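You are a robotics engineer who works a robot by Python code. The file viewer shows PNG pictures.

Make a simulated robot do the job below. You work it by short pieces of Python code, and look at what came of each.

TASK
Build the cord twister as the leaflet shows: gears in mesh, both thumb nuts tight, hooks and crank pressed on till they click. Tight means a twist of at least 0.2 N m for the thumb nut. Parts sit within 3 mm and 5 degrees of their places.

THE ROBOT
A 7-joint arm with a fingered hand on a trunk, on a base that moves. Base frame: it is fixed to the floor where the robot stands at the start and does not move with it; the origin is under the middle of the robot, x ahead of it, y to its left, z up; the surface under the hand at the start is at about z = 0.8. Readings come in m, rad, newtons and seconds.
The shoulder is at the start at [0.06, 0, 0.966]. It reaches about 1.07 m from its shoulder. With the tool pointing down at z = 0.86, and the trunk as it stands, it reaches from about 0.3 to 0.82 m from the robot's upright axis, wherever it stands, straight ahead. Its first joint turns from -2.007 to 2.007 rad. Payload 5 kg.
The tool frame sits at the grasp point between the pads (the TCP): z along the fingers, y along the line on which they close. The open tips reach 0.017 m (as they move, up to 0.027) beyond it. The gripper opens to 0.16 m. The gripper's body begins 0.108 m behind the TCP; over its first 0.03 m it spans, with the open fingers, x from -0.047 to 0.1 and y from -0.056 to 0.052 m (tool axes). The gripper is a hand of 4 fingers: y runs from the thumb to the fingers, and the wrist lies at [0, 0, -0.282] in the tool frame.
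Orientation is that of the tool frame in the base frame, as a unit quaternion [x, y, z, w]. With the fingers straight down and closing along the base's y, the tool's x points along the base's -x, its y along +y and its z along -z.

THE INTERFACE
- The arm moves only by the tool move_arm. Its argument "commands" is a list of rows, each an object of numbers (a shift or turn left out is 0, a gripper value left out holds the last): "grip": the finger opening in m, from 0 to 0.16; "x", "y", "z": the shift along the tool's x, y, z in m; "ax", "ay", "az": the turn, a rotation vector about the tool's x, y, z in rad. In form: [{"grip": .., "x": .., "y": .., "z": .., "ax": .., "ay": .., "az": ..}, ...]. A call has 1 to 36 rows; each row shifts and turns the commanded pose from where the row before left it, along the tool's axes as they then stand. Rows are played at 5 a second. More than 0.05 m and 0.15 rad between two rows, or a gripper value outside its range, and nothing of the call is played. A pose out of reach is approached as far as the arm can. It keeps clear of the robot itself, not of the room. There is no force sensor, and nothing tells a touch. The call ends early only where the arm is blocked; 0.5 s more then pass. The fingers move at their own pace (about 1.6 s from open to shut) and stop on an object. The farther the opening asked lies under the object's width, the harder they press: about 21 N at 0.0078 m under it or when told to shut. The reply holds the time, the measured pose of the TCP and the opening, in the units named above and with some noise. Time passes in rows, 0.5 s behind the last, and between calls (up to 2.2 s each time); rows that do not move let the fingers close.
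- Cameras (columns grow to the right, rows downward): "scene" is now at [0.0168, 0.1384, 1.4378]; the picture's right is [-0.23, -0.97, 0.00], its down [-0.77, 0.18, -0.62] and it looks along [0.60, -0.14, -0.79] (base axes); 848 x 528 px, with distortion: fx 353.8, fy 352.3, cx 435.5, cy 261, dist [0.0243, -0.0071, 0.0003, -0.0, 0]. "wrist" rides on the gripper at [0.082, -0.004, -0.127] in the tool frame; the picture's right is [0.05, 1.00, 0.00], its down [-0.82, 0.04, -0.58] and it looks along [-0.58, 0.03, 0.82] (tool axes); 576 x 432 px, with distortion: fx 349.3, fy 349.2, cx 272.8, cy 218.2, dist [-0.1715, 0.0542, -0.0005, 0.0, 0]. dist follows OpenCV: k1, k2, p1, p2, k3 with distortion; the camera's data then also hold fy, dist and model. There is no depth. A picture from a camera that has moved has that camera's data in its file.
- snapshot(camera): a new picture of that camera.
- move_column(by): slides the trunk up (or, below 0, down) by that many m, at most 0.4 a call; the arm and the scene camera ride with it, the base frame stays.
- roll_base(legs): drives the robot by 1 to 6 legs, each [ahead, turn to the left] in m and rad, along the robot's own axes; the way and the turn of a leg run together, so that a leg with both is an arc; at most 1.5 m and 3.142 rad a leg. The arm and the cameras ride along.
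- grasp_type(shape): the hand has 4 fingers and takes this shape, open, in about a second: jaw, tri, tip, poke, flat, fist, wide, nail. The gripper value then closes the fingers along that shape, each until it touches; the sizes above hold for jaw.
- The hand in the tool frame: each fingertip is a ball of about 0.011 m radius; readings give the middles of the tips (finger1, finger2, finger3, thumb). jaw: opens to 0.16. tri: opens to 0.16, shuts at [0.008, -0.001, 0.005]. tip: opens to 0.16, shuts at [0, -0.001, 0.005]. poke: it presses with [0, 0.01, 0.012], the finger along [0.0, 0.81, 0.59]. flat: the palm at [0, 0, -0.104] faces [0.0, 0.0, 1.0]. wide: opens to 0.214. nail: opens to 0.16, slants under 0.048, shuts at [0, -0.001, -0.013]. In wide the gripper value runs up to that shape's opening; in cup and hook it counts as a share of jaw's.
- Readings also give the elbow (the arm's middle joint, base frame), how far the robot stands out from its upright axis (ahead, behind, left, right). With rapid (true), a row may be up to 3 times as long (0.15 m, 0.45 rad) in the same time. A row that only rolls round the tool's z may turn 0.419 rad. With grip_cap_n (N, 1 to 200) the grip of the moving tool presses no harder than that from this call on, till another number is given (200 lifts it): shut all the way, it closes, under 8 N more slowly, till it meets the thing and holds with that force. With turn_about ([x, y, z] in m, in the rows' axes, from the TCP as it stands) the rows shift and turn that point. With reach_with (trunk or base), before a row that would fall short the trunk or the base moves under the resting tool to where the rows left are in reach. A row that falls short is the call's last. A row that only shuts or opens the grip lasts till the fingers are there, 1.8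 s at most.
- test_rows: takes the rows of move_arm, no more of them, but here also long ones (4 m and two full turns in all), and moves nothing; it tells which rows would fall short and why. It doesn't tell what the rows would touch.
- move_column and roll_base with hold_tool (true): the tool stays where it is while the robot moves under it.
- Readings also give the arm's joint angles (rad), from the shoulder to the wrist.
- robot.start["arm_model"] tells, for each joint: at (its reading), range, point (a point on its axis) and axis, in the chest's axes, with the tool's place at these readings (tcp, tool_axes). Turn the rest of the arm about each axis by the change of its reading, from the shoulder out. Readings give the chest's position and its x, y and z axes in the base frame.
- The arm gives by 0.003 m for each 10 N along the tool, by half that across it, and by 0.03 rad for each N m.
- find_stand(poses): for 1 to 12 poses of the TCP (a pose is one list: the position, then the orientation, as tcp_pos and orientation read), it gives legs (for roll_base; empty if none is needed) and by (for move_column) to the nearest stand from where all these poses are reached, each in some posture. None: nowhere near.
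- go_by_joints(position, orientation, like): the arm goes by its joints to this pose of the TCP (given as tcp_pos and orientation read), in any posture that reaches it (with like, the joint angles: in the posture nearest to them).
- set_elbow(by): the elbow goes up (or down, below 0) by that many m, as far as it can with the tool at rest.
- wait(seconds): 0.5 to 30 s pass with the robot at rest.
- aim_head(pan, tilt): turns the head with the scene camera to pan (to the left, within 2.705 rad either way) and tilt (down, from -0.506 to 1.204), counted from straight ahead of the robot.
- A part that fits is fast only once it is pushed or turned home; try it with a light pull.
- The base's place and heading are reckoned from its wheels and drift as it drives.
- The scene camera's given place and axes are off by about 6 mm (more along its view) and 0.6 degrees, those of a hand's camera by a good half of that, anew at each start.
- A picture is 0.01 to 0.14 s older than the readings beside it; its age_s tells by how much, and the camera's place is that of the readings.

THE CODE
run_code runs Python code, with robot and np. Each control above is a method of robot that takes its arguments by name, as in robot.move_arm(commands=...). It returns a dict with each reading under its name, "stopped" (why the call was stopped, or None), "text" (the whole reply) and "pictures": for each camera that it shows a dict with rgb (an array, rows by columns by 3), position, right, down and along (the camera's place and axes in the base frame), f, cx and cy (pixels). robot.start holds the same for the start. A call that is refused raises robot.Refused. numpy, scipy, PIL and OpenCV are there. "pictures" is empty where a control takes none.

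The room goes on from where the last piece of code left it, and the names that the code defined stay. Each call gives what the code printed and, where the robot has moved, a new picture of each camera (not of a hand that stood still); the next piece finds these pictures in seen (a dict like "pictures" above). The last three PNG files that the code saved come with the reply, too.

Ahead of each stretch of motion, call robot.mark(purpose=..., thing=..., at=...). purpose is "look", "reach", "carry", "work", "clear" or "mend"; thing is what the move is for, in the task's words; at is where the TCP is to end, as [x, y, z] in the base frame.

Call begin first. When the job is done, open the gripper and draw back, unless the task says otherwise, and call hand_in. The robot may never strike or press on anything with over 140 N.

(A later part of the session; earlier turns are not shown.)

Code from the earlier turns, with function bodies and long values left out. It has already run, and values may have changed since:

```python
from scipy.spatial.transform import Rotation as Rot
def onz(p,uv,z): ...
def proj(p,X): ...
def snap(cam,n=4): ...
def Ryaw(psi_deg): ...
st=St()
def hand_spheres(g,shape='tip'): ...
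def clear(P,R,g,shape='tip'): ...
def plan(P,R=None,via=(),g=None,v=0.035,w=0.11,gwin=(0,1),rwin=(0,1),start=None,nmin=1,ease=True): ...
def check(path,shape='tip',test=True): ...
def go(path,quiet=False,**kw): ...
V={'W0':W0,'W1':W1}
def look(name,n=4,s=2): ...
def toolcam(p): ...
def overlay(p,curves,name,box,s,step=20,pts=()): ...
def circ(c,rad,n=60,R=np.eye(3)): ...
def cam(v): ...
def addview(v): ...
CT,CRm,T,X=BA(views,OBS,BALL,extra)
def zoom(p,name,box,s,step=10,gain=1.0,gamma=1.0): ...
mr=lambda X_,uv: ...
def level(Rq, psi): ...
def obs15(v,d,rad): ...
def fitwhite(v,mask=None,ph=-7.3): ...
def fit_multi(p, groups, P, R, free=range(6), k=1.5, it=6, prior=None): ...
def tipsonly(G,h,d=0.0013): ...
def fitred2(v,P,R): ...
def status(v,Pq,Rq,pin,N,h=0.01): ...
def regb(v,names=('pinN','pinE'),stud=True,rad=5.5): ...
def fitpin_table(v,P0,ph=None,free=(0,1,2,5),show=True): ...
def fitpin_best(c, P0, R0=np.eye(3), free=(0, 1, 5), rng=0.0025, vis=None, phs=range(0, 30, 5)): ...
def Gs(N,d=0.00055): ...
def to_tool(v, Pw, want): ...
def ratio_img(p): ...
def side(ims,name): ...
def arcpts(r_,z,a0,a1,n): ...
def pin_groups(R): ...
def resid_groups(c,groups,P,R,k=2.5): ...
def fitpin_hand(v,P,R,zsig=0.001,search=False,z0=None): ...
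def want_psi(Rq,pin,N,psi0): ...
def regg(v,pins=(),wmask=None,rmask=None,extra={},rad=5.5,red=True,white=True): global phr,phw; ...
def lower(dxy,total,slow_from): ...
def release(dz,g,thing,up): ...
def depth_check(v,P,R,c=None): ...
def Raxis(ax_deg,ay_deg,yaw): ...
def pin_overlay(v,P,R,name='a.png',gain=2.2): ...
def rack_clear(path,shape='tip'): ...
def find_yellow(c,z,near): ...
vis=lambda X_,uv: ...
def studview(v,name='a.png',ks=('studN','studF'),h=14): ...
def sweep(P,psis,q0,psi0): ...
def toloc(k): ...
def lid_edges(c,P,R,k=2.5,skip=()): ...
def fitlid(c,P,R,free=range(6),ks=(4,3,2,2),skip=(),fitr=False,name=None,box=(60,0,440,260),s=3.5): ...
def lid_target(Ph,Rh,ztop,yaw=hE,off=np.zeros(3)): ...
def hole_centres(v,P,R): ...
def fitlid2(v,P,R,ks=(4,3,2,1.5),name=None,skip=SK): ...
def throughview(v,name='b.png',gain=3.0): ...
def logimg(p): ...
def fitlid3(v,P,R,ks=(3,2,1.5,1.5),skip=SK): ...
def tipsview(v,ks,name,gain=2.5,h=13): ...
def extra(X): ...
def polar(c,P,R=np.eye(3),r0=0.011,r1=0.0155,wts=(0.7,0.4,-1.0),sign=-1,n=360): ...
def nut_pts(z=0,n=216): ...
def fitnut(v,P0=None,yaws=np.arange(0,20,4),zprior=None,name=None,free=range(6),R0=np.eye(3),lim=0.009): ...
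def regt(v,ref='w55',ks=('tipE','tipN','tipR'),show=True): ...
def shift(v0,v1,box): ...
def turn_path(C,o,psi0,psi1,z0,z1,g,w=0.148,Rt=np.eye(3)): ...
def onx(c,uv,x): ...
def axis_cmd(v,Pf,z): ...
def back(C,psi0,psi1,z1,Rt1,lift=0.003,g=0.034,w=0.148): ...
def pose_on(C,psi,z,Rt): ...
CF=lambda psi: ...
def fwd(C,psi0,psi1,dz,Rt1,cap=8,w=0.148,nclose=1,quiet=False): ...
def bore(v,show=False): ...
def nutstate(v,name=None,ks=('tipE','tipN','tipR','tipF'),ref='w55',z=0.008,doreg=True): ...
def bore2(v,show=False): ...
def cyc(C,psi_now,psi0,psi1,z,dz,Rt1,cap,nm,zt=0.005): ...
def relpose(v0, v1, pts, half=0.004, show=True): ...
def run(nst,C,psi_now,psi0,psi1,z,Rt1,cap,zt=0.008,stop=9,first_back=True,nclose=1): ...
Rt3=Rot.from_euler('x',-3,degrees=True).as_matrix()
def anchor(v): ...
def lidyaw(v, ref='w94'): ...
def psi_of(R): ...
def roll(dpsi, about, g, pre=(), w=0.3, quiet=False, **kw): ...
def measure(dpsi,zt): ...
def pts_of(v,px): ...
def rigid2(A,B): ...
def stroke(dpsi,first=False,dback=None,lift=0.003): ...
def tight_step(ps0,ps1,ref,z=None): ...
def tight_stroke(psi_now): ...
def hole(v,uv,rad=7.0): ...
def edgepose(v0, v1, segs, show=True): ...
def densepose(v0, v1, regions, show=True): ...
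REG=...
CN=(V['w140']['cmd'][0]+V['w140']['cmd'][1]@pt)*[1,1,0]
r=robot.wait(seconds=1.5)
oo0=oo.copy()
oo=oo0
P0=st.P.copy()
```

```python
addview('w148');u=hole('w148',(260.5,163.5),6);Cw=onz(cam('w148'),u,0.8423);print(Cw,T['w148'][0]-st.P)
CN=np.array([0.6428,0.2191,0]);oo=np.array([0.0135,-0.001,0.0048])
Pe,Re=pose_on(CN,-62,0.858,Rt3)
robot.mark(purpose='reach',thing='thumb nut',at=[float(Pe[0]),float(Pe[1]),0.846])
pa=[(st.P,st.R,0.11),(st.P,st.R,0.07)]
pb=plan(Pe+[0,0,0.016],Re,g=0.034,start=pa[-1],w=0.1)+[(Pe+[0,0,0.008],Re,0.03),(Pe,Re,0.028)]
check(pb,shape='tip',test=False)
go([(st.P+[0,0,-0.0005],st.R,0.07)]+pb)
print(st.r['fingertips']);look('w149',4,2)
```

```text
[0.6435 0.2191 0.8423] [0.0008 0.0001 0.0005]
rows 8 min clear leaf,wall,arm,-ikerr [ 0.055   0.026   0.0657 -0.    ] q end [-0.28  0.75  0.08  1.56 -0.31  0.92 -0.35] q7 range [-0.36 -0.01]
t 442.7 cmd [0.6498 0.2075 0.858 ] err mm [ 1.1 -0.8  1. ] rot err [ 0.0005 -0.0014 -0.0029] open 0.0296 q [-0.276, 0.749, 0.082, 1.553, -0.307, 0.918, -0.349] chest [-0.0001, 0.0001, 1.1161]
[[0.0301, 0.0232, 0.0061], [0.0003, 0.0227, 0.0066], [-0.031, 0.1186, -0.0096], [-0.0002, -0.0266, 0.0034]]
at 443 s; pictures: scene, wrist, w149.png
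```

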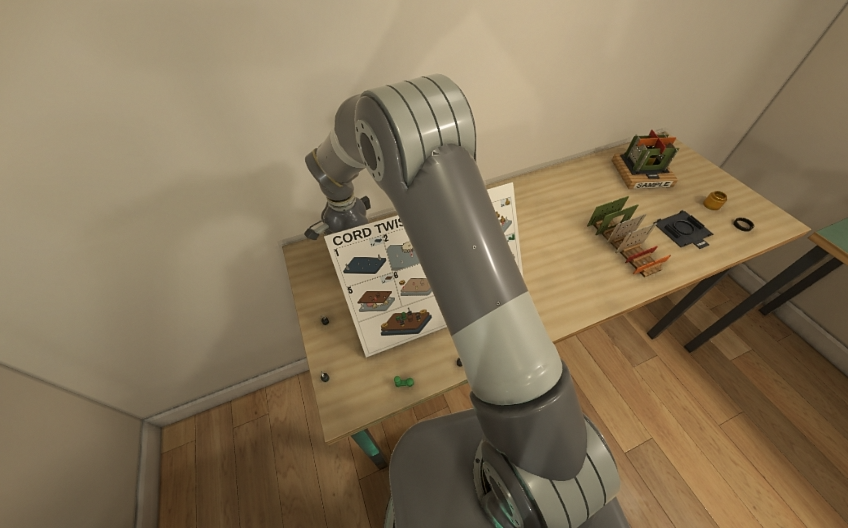

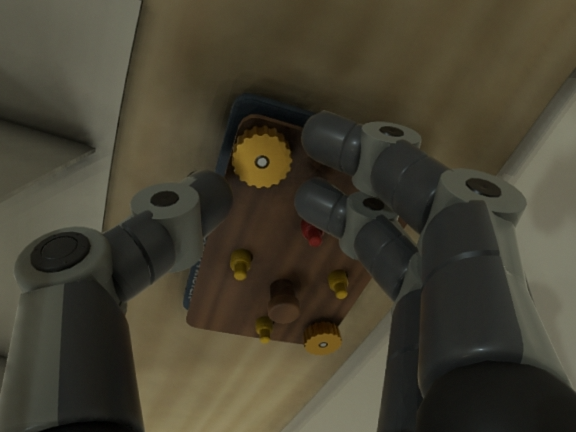

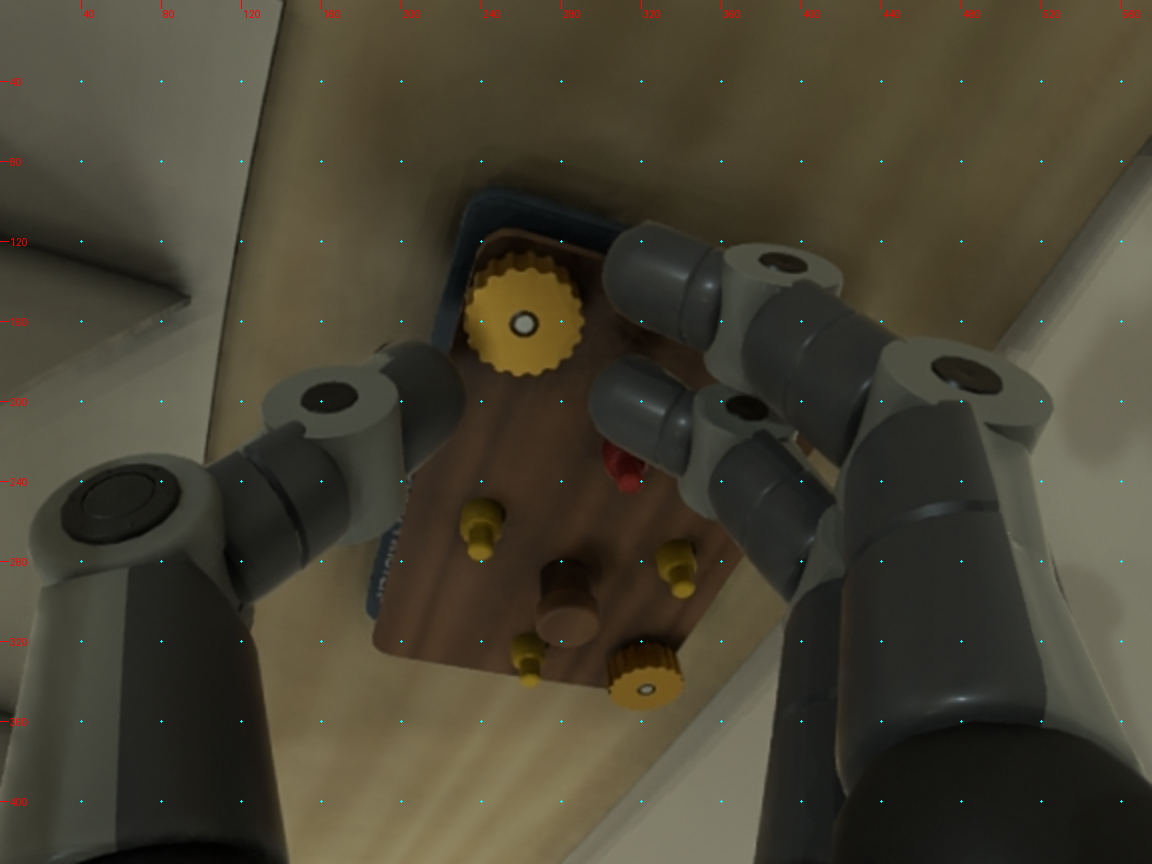

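```python
addview('w149');u=hole('w149',(262,161.5));Cw=onz(cam('w149'),u,0.8423);pt=T['w149'][1].T@(Cw-T['w149'][0]);print(Cw,pt,T['w149'][0]-st.P)
CN=(st.P+st.R@pt)*[1,1,0];print(CN)
def nut3(v,name='a.png'):
    addview(v);c=toolcam(V[v]);u=hole(v,proj(c,oo));pt_,nr=nut_pts();pb_,_=nut_pts(0.010);ph=circ([0,0,0],0.0033,36);nh=ph/0.0033
    ft=np.array(V[v]['r']['fingertips'])[[0,1,3]];fu=proj(c,ft)
    free=lambda uv:(np.linalg.norm(uv[:,None]-fu[None],axis=2)>[31,27,31]).all(1)
    G=[(pt_,nr,-1,(0.5,0.5,0.0),lambda d,uv:(d[:,0]>0.005)&free(uv)),(pt_,nr,-1,(0.7,0.4,-1.0),lambda d,uv:(d[:,0]<=0.005)&free(uv)),(ph,nh,1,(1,0,-0.7),lambda d,uv:np.ones(len(d),bool))]
    best=None;P0=onz(c,u,0.006)
    for y in range(0,20,4):
        try: o=fit_multi(c,G,P0,Raxis(0,-3,y),free=[0,1,2,5],it=5)
        except Exception: continue
        if best is None or o[2]['rms']<best[2]['rms']: best=o
    P,R,inf,pts=best;Rw=T[v][1]@R;h=np.degrees(np.arctan2(Rw[1,0],Rw[0,0]))%20
    uu=u.astype(int);q=dict(c);q['rgb']=(np.clip(c['rgb']/255*1.6,0,1)**0.8*255).astype(np.uint8);overlay(q,[pts@R.T+P],name,(uu[0]-60,uu[1]-55,uu[0]+60,uu[1]+55),8)
    r=V[v]['r'];print(v,'hole at z=4mm',np.round(onz(c,u,0.004)*1e3,1),'heading',round(h,1),inf,'open',r['opening'],r['fingertips']);return h
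Pe,Re=pose_on(CN,-62,0.8458,Rt3)
robot.mark(purpose='work',thing='thumb nut',at=[float(x) for x in Pe])
go([(Pe+[0,0,0.007],Re,0.027),(Pe+[0,0,0.003],Re,0.025),(Pe+[0,0,0.001],Re,0.024),(Pe,Re,0.023)])
look('w150',4,0);nut3('w150','b.png')
go([(st.P,st.R,0.0)]*5,grip_cap_n=200)
look('w151',4,0);nut3('w151')
```

```text
[0.6438 0.2184 0.8423] [ 0.0129 -0.0019  0.0162] [ 0.0009 -0.      0.0006]
[0.6428 0.2184 0.    ]
t 444.0 cmd [0.6498 0.2068 0.8458] err mm [1.7 0.5 1.4] rot err [ 0.0012 -0.0042 -0.0029] open 0.0229 q [-0.276, 0.766, 0.08, 1.557, -0.302, 0.892, -0.34] chest [-0.0001, 0.0, 1.1161]
w150 hole at z=4mm [14.  -0.8  4. ] heading 12.8 {'n': [65, 77, 36], 'rms': 0.22, 'bias': array([-0.17,  0.27, -0.08])} open 0.0229 [[0.0295, 0.0189, 0.0051], [0.0, 0.0186, 0.0063], [-0.0296, 0.1212, -0.012], [0.0001, -0.022, 0.0031]]
t 445.9 cmd [0.6498 0.2068 0.8458] err mm [ 1.8 -0.   1.4] rot err [-0.0001  0.0014 -0.0073] open 0.0106 q [-0.278, 0.768, 0.079, 1.552, -0.304, 0.901, -0.339] chest [-0.0001, 0.0, 1.1161]
w151 hole at z=4mm [14.5 -0.7  4. ] heading 12.9 {'n': [44, 43, 36], 'rms': 0.21, 'bias': array([-0.02,  0.41, -0.04])} open 0.0106 [[0.0304, 0.0128, 0.0056], [0.0003, 0.0155, 0.0061], [-0.0293, 0.1037, -0.0004], [-0.0001, -0.019, 0.0035]]
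at 446 s; pictures: scene, wrist, b.png, a.png
```

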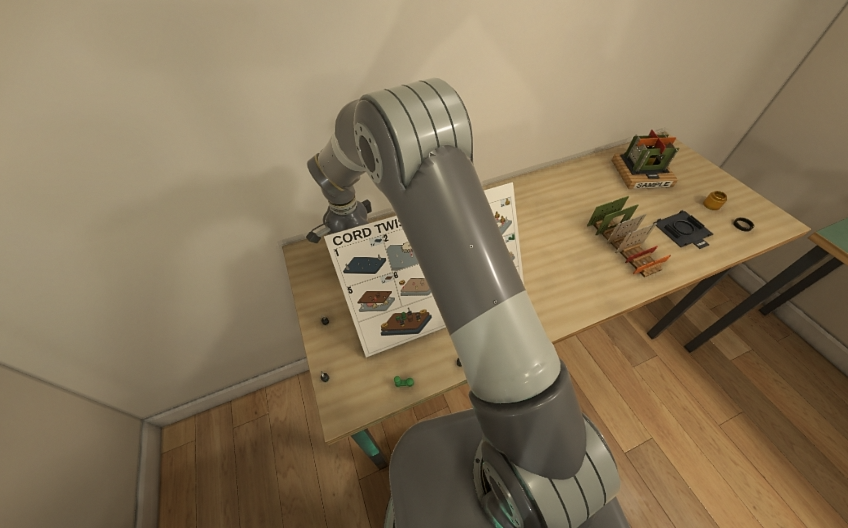

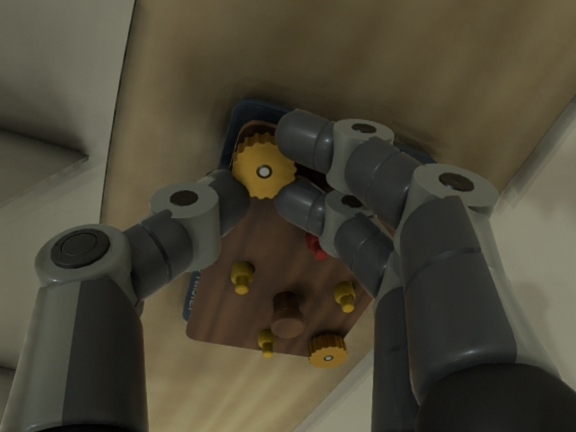

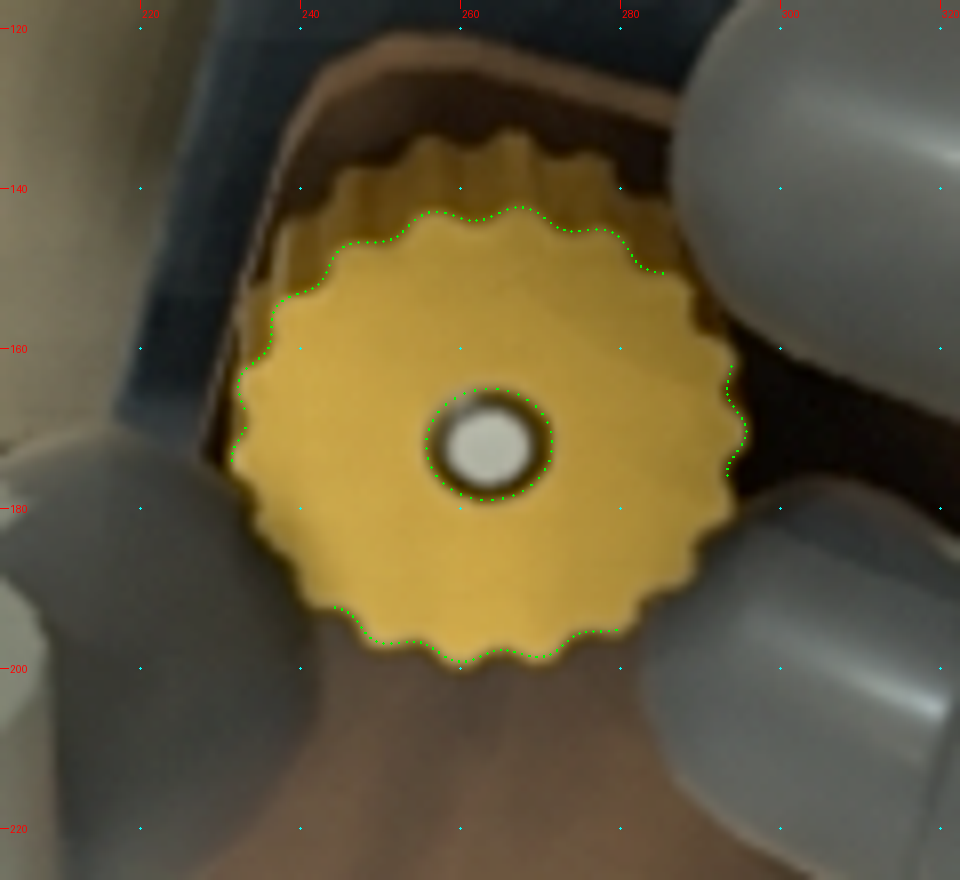

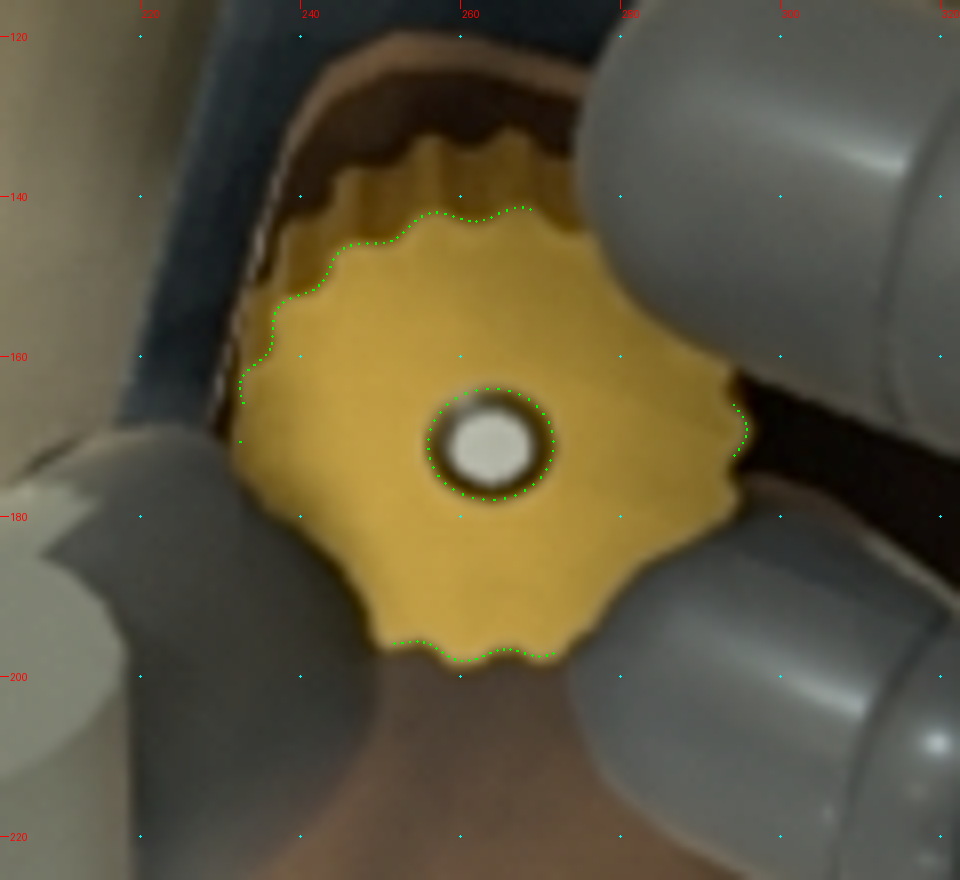

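```python
oo=np.array([0.0142,-0.0009,0.0048]);CN=(st.P+st.R@oo)*[1,1,0]
def tstep(a,b,nm):
    go([(*pose_on(CN,a+(b-a)*i/3,st.P[2],Rt3),0.0) for i in (1,2,3)])
    look(nm,4,0);return nut3(nm)
go([(st.P,st.R,0.0)]*2,quiet=True)
tstep(-62,-70,'w152')
REG3=[([(70,0),(140,0),(104,170),(90,200),(80,190),(120,20),(70,14)],0.803),([(10,122),(92,150),(90,166),(6,138)],0.81),([(178,300),(194,300),(200,335),(252,345),(250,360),(176,345)],0.828),([(228,262),(256,262),(256,298),(228,298)],0.84),([(333,282),(358,282),(358,312),(333,312)],0.84),([(306,334),(350,334),(350,372),(306,372)],0.84)]
densepose('w150','w151',REG3)
densepose('w150','w152',REG3);print('commanded',np.radians(-8))
```

```text
t 447.3 cmd [0.648  0.2059 0.8458] err mm [ 2.1 -1.4  0.6] rot err [-0.0036  0.      0.0035] open 0.0104 q [-0.305, 0.764, 0.042, 1.56, -0.281, 0.894, -0.222] chest [-0.0001, 0.0, 1.1161]
w152 hole at z=4mm [14.9 -0.6  4. ] heading 12.4 {'n': [45, 30, 36], 'rms': 0.2, 'bias': array([-0.05,  0.32, -0.04])} open 0.0104 [[0.0304, 0.0128, 0.0056], [0.0002, 0.0147, 0.0057], [-0.0302, 0.0949, 0.0052], [0.0006, -0.0168, 0.0031]]
w150 w151 turn [-0.0028  0.0037 -0.0055] shift [ 0.06 -0.54 -0.1 ] rms 1.08
w150 w152 turn [-0.0048  0.0018 -0.1315] shift [-1.52 -2.02 -0.48] rms 2.66
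commanded -0.13962634015954636
at 447 s; pictures: scene, wrist, a.png
```

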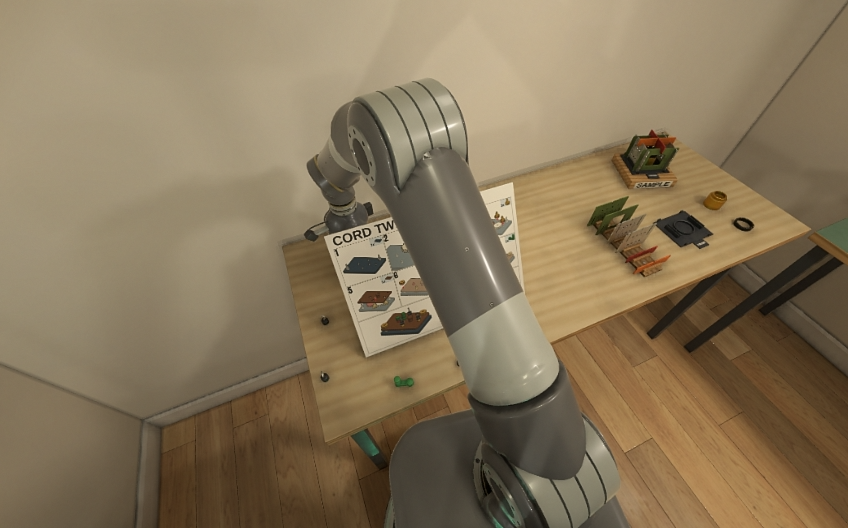

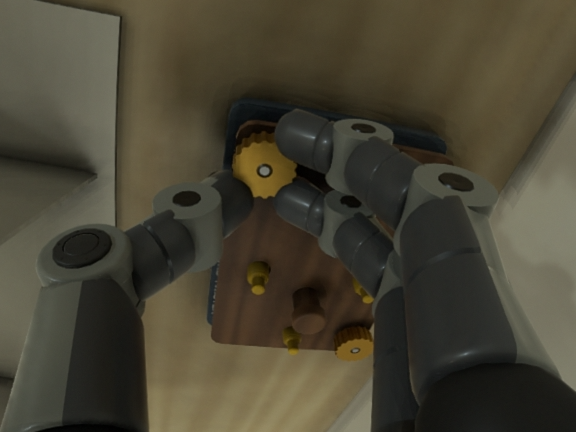

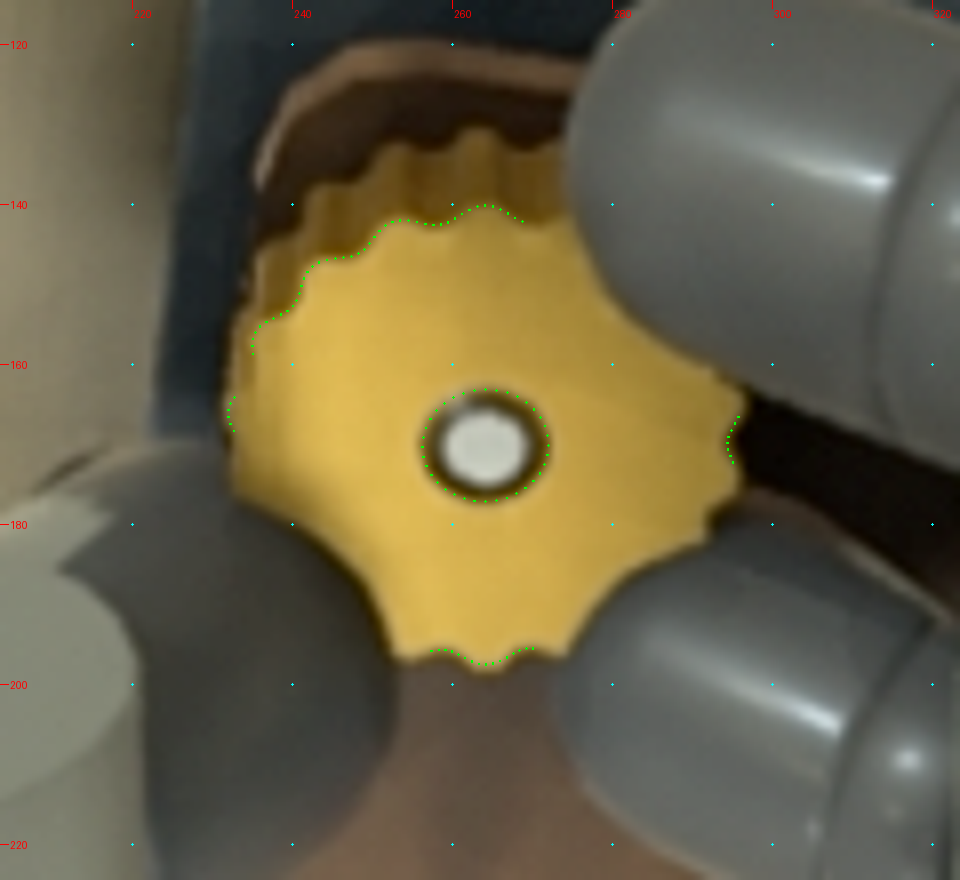

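```python
tstep(-70,-78,'w153')
densepose('w150','w153',REG3[:3]);print('commanded',np.radians(-16))
```

```text
t 448.2 cmd [0.6461 0.2053 0.8458] err mm [ 1.7 -1.1  0. ] rot err [-0.0021 -0.0076  0.0102] open 0.0103 q [-0.335, 0.756, 0.005, 1.576, -0.251, 0.876, -0.096] chest [-0.0001, -0.0003, 1.1161]
w153 hole at z=4mm [15.3 -0.9  4. ] heading 11.0 {'n': [44, 35, 36], 'rms': 0.27, 'bias': array([-0.43,  0.32, -0.15])} open 0.0103 [[0.0304, 0.0128, 0.0056], [0.0002, 0.0147, 0.0057], [-0.0302, 0.0949, 0.0052], [0.0006, -0.0168, 0.0031]]
w150 w153 turn [-0.0012 -0.0078 -0.2657] shift [-3.17 -3.44 -0.74] rms 1.93
commanded -0.2792526803190927
at 448 s; pictures: scene, wrist, a.png
```

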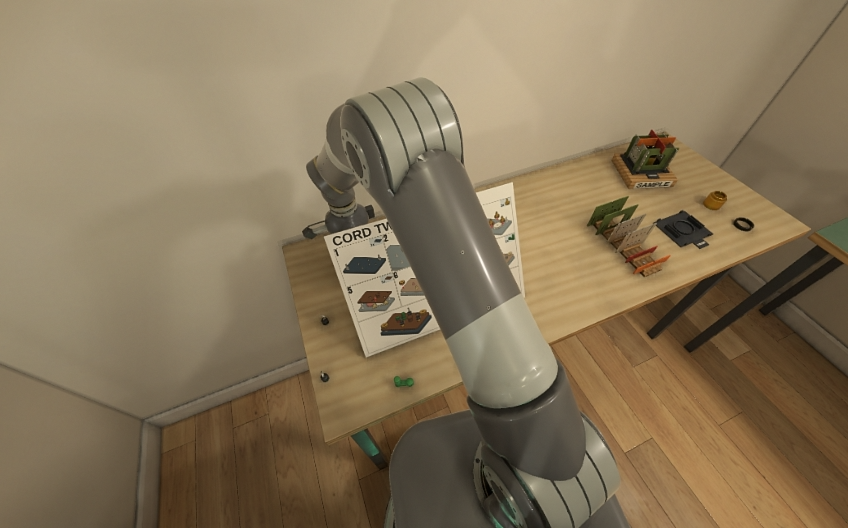

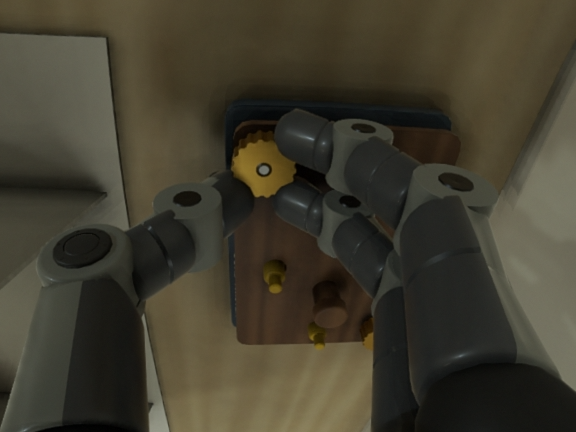

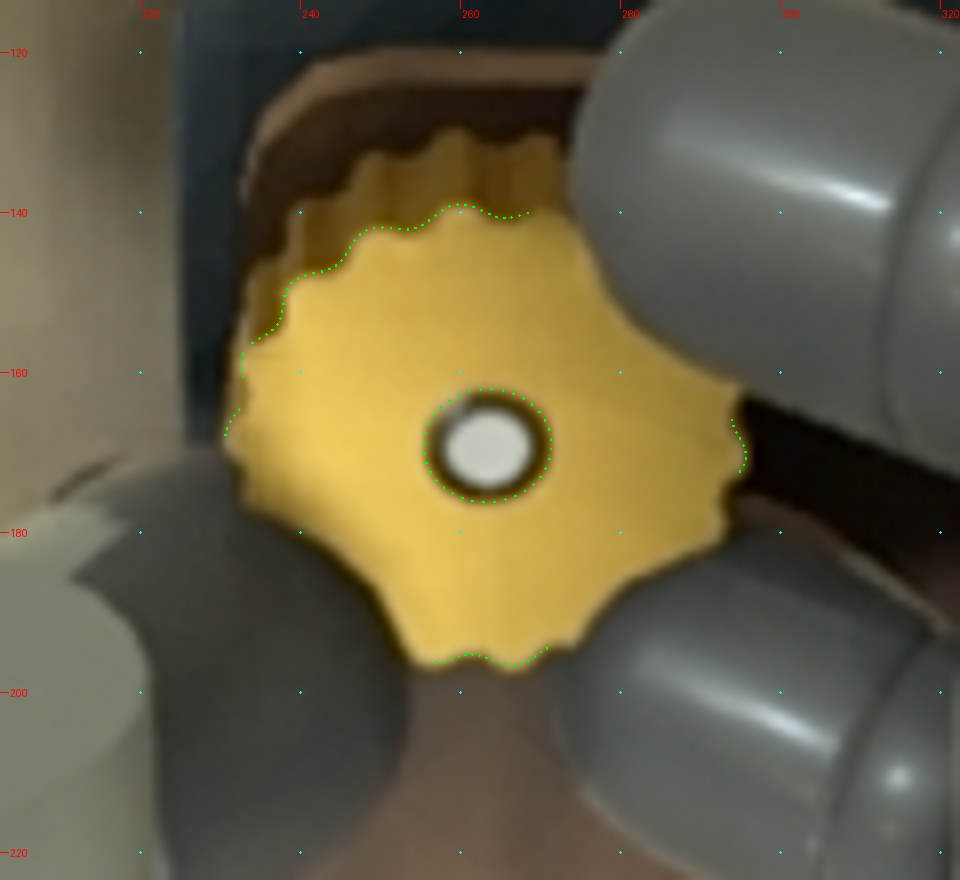

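```python
oo=np.array([0.014,-0.001,0.0048]);CF2=X['studF']*[1,1,0]+[-0.0005,0,0]
Pe,Re=pose_on(CF2,18,0.858,Rt3)
pa=[(st.P,st.R,0.026),(st.P+[0,0,0.006],st.R,0.028)]
pb=plan(Pe,Re,via=[st.P+[0,0,0.06],(0.68,0.17,0.89),Pe+[0,0,0.05]],g=0.027,rwin=(0.1,0.72),w=0.145,start=pa[-1])
check(pb)
for p,r_,g in pb: print(np.round(p,3),np.round(clear(p,r_,g),3),end=' | ')
print()
for ps in (18,14,10,6,4,2): print(ps,np.round(clear(*pose_on(CF2,ps,0.846,Rt3),0.024),4))
```

```text
rows 25 min clear leaf,wall,arm,-ikerr [ 0.0502  0.0094  0.0606 -0.    ] q end [ 0.02  1.04  0.35  1.04 -0.65  1.31 -1.96] q7 range [-1.96 -0.1 ]
every row is in reach
fingertips at the last pose, as now bent (base frame): [[0.73, 0.126, 0.853], [0.759, 0.136, 0.853], [0.762, 0.222, 0.858], [0.768, 0.106, 0.855]]
[0.646 0.205 0.855] [0.05  0.033] | [0.646 0.205 0.859] [0.051 0.032] | [0.647 0.204 0.864] [0.053 0.032] | [0.648 0.203 0.87 ] [0.055 0.031] | [0.651 0.201 0.876] [0.059 0.027] | [0.655 0.198 0.881] [0.063 0.023] | [0.66  0.193 0.886] [0.066 0.019] | [0.666 0.188 0.889] [0.069 0.017] | [0.673 0.183 0.891] [0.065 0.017] | [0.68  0.177 0.893] [0.064 0.018] | [0.688 0.171 0.894] [0.063 0.021] | [0.696 0.166 0.894] [0.065 0.027] | [0.703 0.16  0.894] [0.068 0.034] | [0.711 0.155 0.894] [0.072 0.042] | [0.719 0.149 0.893] [0.079 0.05 ] | [0.727 0.144 0.891] [0.087 0.041] | [0.734 0.139 0.89 ] [0.096 0.034] | [0.741 0.135 0.887] [0.102 0.028] | [0.748 0.131 0.884] [0.109 0.022] | [0.753 0.128 0.88 ] [0.115 0.017] | [0.757 0.125 0.875] [0.12  0.014] | [0.76  0.123 0.87 ] [0.125 0.011] | [0.761 0.123 0.865] [0.128 0.01 ] | [0.762 0.122 0.861] [0.131 0.009] | [0.762 0.122 0.858] [0.133 0.009] | 
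18 [0.1389 0.0094]
14 [0.1377 0.0103]
10 [0.1368 0.0112]
6 [0.1362 0.0122]
4 [0.136  0.0128]
2 [0.1359 0.0095]
at 448 s; pictures: scene, wrist
```

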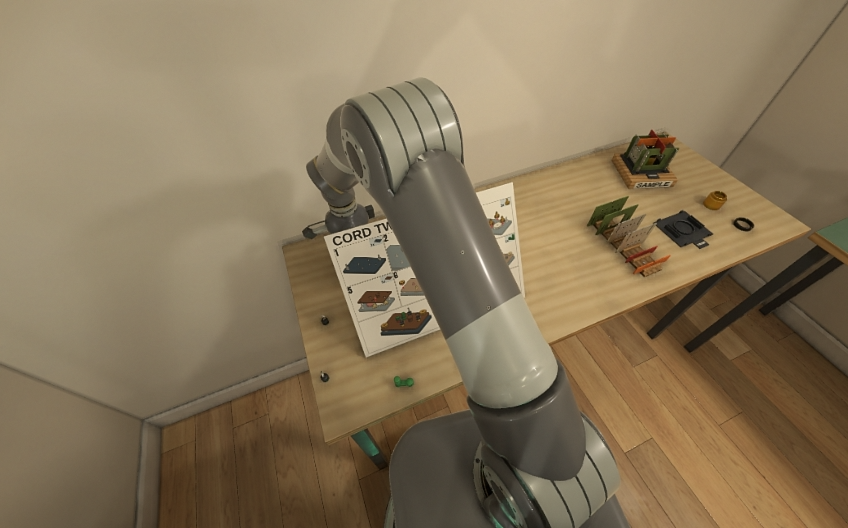

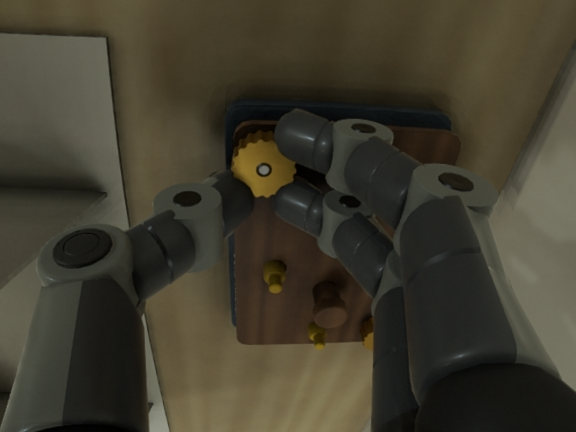

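```python
S8=snap('scene',10)
P_,R_=T['w153']
curves=[circ(P_+R_@np.array([0,0,z]),rad,40) for z,rad in ((-0.145,0.056),(-0.19,0.045),(-0.282,0.06))]+[np.array([P_+R_@np.array([x,0,-0.15]) for x in np.arange(-0.08,0.11,0.01)]),np.array([P_+R_@np.array([0,0,z]) for z in np.arange(-0.3,0,0.02)])]
overlay(S8,curves,'a.png',(285,130,405,250),8,20)
zoom(S8,'b.png',(285,130,405,250),8,200)
```

```text
at 448 s; pictures: a.png, b.png
```

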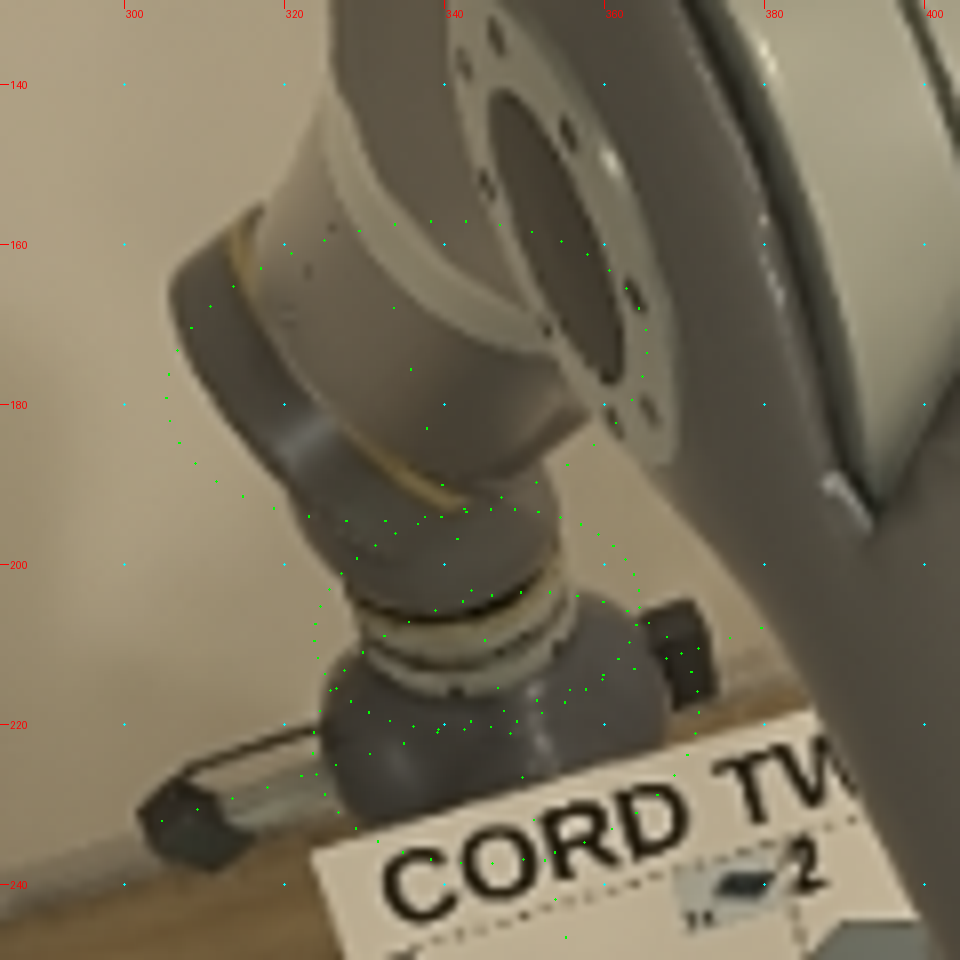

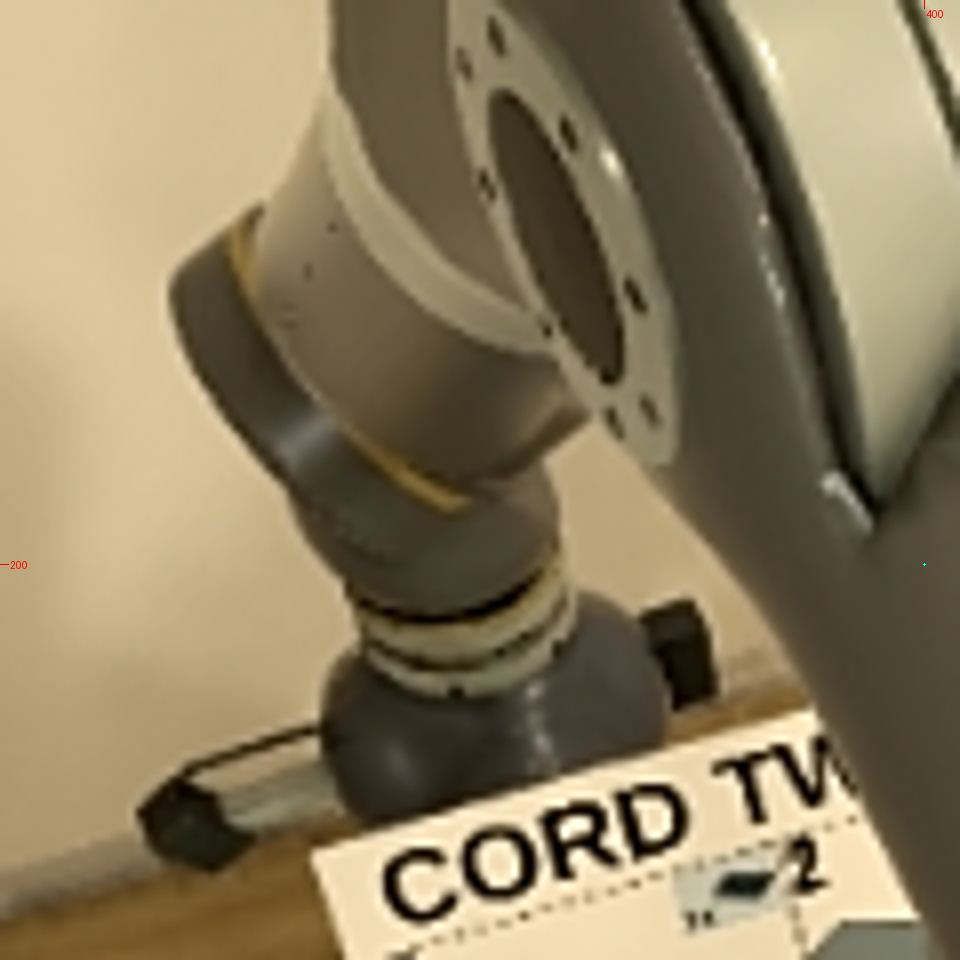

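```python
hand_spheres0=hand_spheres
def hand_spheres(g,shape='tip'): return np.vstack([hand_spheres0(g,shape),[(-0.056,0,-0.15,0.015)]])
Rt5=Rot.from_euler('x',-5,degrees=True).as_matrix()@Rot.from_euler('y',-5,degrees=True).as_matrix()
R_=Ryaw(18)@Rt5;zF=0.8407-(R_@np.array([0.030,0.013,0.0058]))[2];print(zF,[round(zF+(R_@np.array(p))[2],4) for p in ([0.03,0.013,0.0058],[0,0.015,0.0058],[0,-0.018,0.0035])])
oo=np.array([0.014,-0.001,0.0048])
Pe,Re=pose_on(CF2,18,zF+0.013,Rt5)
pb=plan(Pe,Re,via=[st.P+[0,0,0.06],(0.68,0.17,0.89),Pe+[0,0,0.05]],g=0.027,rwin=(0.1,0.72),w=0.145,start=pa[-1])
check(pb)
print([(ps,round(clear(*pose_on(CF2,ps,zF,Rt5),0.024)[1],4)) for ps in (18,14,10,6,4,2)])
if min(clear(*p)[1] for p in pb)>0.011:
    robot.mark(purpose='clear',thing='thumb nut',at=[0.646,0.205,0.86])
    go(pa,quiet=True,grip_cap_n=200);look('w154',4,0)
    robot.mark(purpose='reach',thing='thumb nut',at=[float(Pe[0]),float(Pe[1]),float(zF)])
    go(pb);look('w155',4,2)
```

```text
0.8479276404930198 [np.float64(0.8407), np.float64(0.8435), np.float64(0.8429)]
rows 25 min clear leaf,wall,arm,-ikerr [ 0.0502  0.0126  0.0606 -0.    ] q end [ 0.09  0.98  0.4   1.18 -0.58  1.14 -1.91] q7 range [-1.91 -0.1 ]
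every row is in reach
fingertips at the last pose, as now bent (base frame): [[0.73, 0.126, 0.854], [0.759, 0.135, 0.857], [0.762, 0.221, 0.867], [0.768, 0.106, 0.857]]
[(18, np.float64(0.0126)), (14, np.float64(0.0132)), (10, np.float64(0.014)), (6, np.float64(0.015)), (4, np.float64(0.0156)), (2, np.float64(0.0116))]
t 455.3 cmd [0.7618 0.1218 0.8609] err mm [ 1.5 -0.3  0.9] rot err [-0.0037 -0.0001 -0.0006] open 0.026 q [0.086, 0.977, 0.396, 1.173, -0.585, 1.141, -1.911] chest [0.0, -0.0001, 1.1161]
at 455 s; pictures: scene, wrist, w155.png
```

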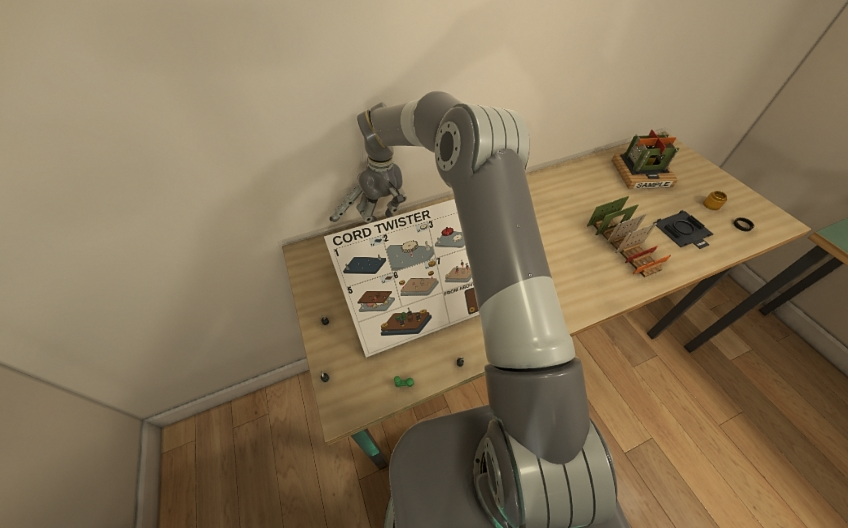

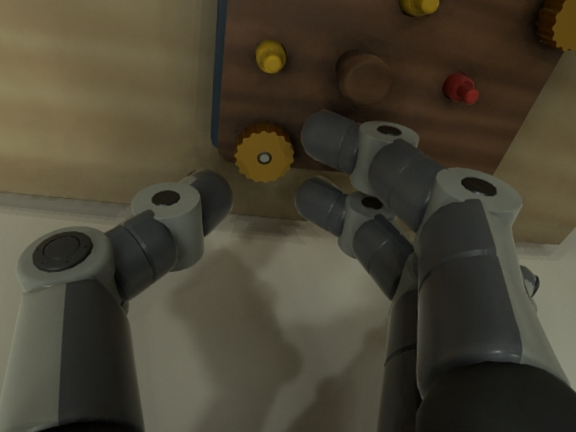

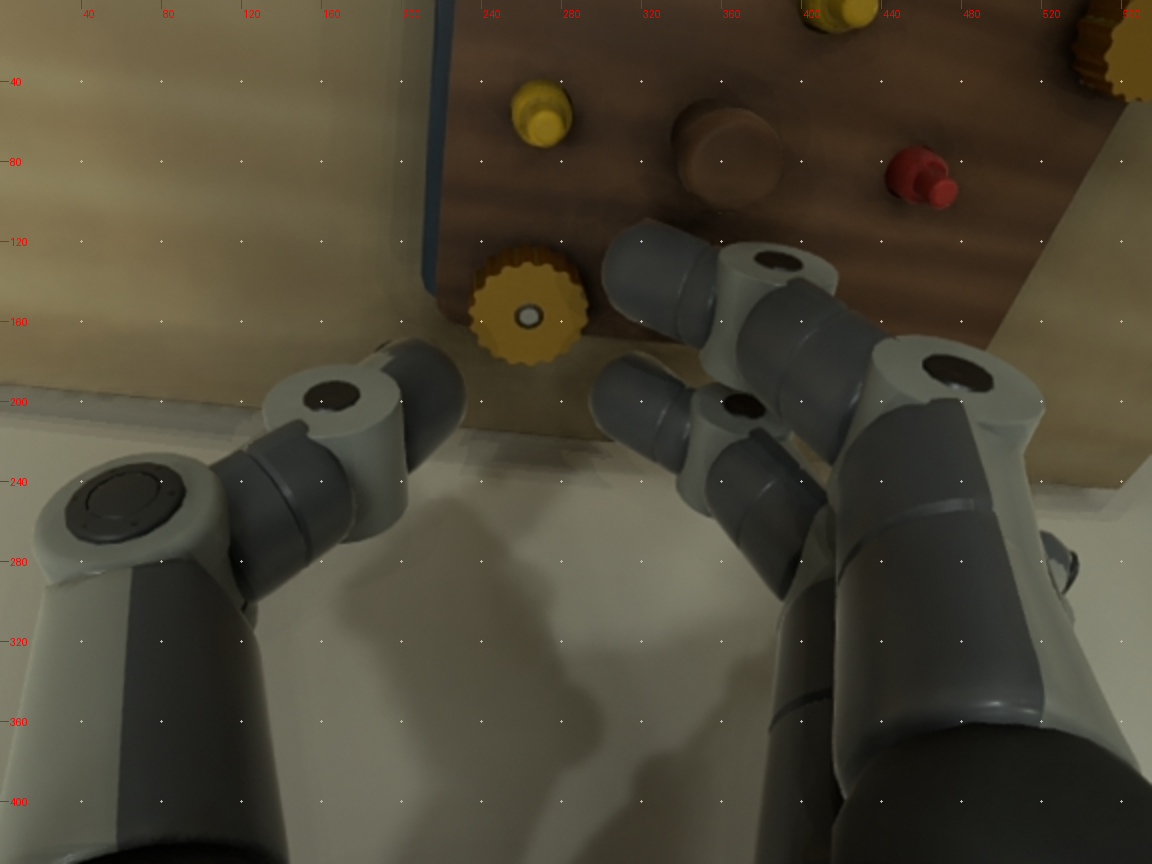

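```python
addview('w155');u=hole('w155',(264.3,157.7));Cw=onz(cam('w155'),u,0.8423);pt=T['w155'][1].T@(Cw-T['w155'][0]);print(Cw,pt,T['w155'][0]-st.P)
CN=(st.P+st.R@pt)*[1,1,0];print(CN)
def nut3(v,name='a.png'):
    addview(v);c=toolcam(V[v]);u=hole(v,proj(c,oo));pt_,nr=nut_pts();ph=circ([0,0,0],0.0033,36);nh=ph/0.0033
    ft=np.array(V[v]['r']['fingertips'])[[0,1,3]];fu=proj(c,ft);dn=V[v]['cmd'][1].T@np.array([0,0,-1.])
    free=lambda uv:(np.linalg.norm(uv[:,None]-fu[None],axis=2)>[31,27,31]).all(1)
    G=[(pt_,nr,-1,(0.5,0.5,0.0),lambda d,uv:(d[:,0]>0.005)&free(uv)),(pt_,nr,-1,(0.7,0.4,-1.0),lambda d,uv:(d[:,0]<=0.005)&free(uv)),(ph,nh,1,(1,0,-0.7),lambda d,uv:np.ones(len(d),bool))]
    best=None;P0=onz(c,u,0.006)
    for y in range(0,20,4):
        try: o=fit_multi(c,G,P0,Raxis(*np.degrees(dn[:2]),y),free=[0,1,2,5],it=5)
        except Exception: continue
        if best is None or o[2]['rms']<best[2]['rms']: best=o
    P,R,inf,pts=best;Rw=T[v][1]@R;h=np.degrees(np.arctan2(Rw[1,0],Rw[0,0]))%20
    uu=u.astype(int);q=dict(c);q['rgb']=(np.clip(c['rgb']/255*1.6,0,1)**0.8*255).astype(np.uint8);overlay(q,[pts@R.T+P],name,(uu[0]-60,uu[1]-55,uu[0]+60,uu[1]+55),8)
    r=V[v]['r'];print(v,'hole at z=4mm',np.round(onz(c,u,0.004)*1e3,1),'heading',round(h,1),inf,'open',r['opening'],r['fingertips']);return h
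Pe,Re=pose_on(CN,18,zF-0.0007,Rt5)
robot.mark(purpose='work',thing='thumb nut',at=[float(x) for x in Pe])
go([(Pe+[0,0,0.008],Re,0.024),(Pe+[0,0,0.004],Re,0.023),(Pe+[0,0,0.0013],Re,0.022),(Pe,Re,0.022)])
look('w156',4,0);nut3('w156','b.png')
go([(st.P,st.R,0.0)]*7,grip_cap_n=200)
look('w157',4,0);nut3('w157')
```

```text
[0.7508 0.1183 0.8423] [ 0.014  -0.0009  0.0182] [ 0.001  -0.0003  0.0007]
[0.7498 0.1187 0.    ]
t 456.6 cmd [0.7625 0.1233 0.8472] err mm [ 1.8 -0.8  0.3] rot err [-0.0017  0.0002 -0.0005] open 0.0216 q [0.082, 1.0, 0.393, 1.168, -0.585, 1.122, -1.902] chest [-0.0001, -0.0001, 1.1161]
w156 hole at z=4mm [14.5 -1.1  4. ] heading 2.0 {'n': [76, 110, 36], 'rms': 0.23, 'bias': array([-0.05,  0.24, -0.03])} open 0.0216 [[0.0303, 0.0213, 0.0062], [0.0, 0.0217, 0.0054], [-0.0305, 0.1199, -0.0112], [0.0002, -0.0226, 0.0035]]
t 458.5 cmd [0.7625 0.1233 0.8472] err mm [1.5 0.6 0.8] rot err [-0.0001  0.0025 -0.0003] open 0.013 q [0.08, 1.0, 0.393, 1.164, -0.585, 1.126, -1.901] chest [-0.0001, 0.0001, 1.1161]
w157 hole at z=4mm [15.3 -2.4  4. ] heading 2.0 {'n': [48, 44, 36], 'rms': 0.24, 'bias': array([-0.15,  0.31, -0.05])} open 0.013 [[0.0298, 0.0121, 0.0059], [0.0003, 0.0119, 0.005], [-0.0301, 0.1048, -0.0001], [0.0003, -0.0212, 0.0025]]
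at 459 s; pictures: scene, wrist, b.png, a.png
```

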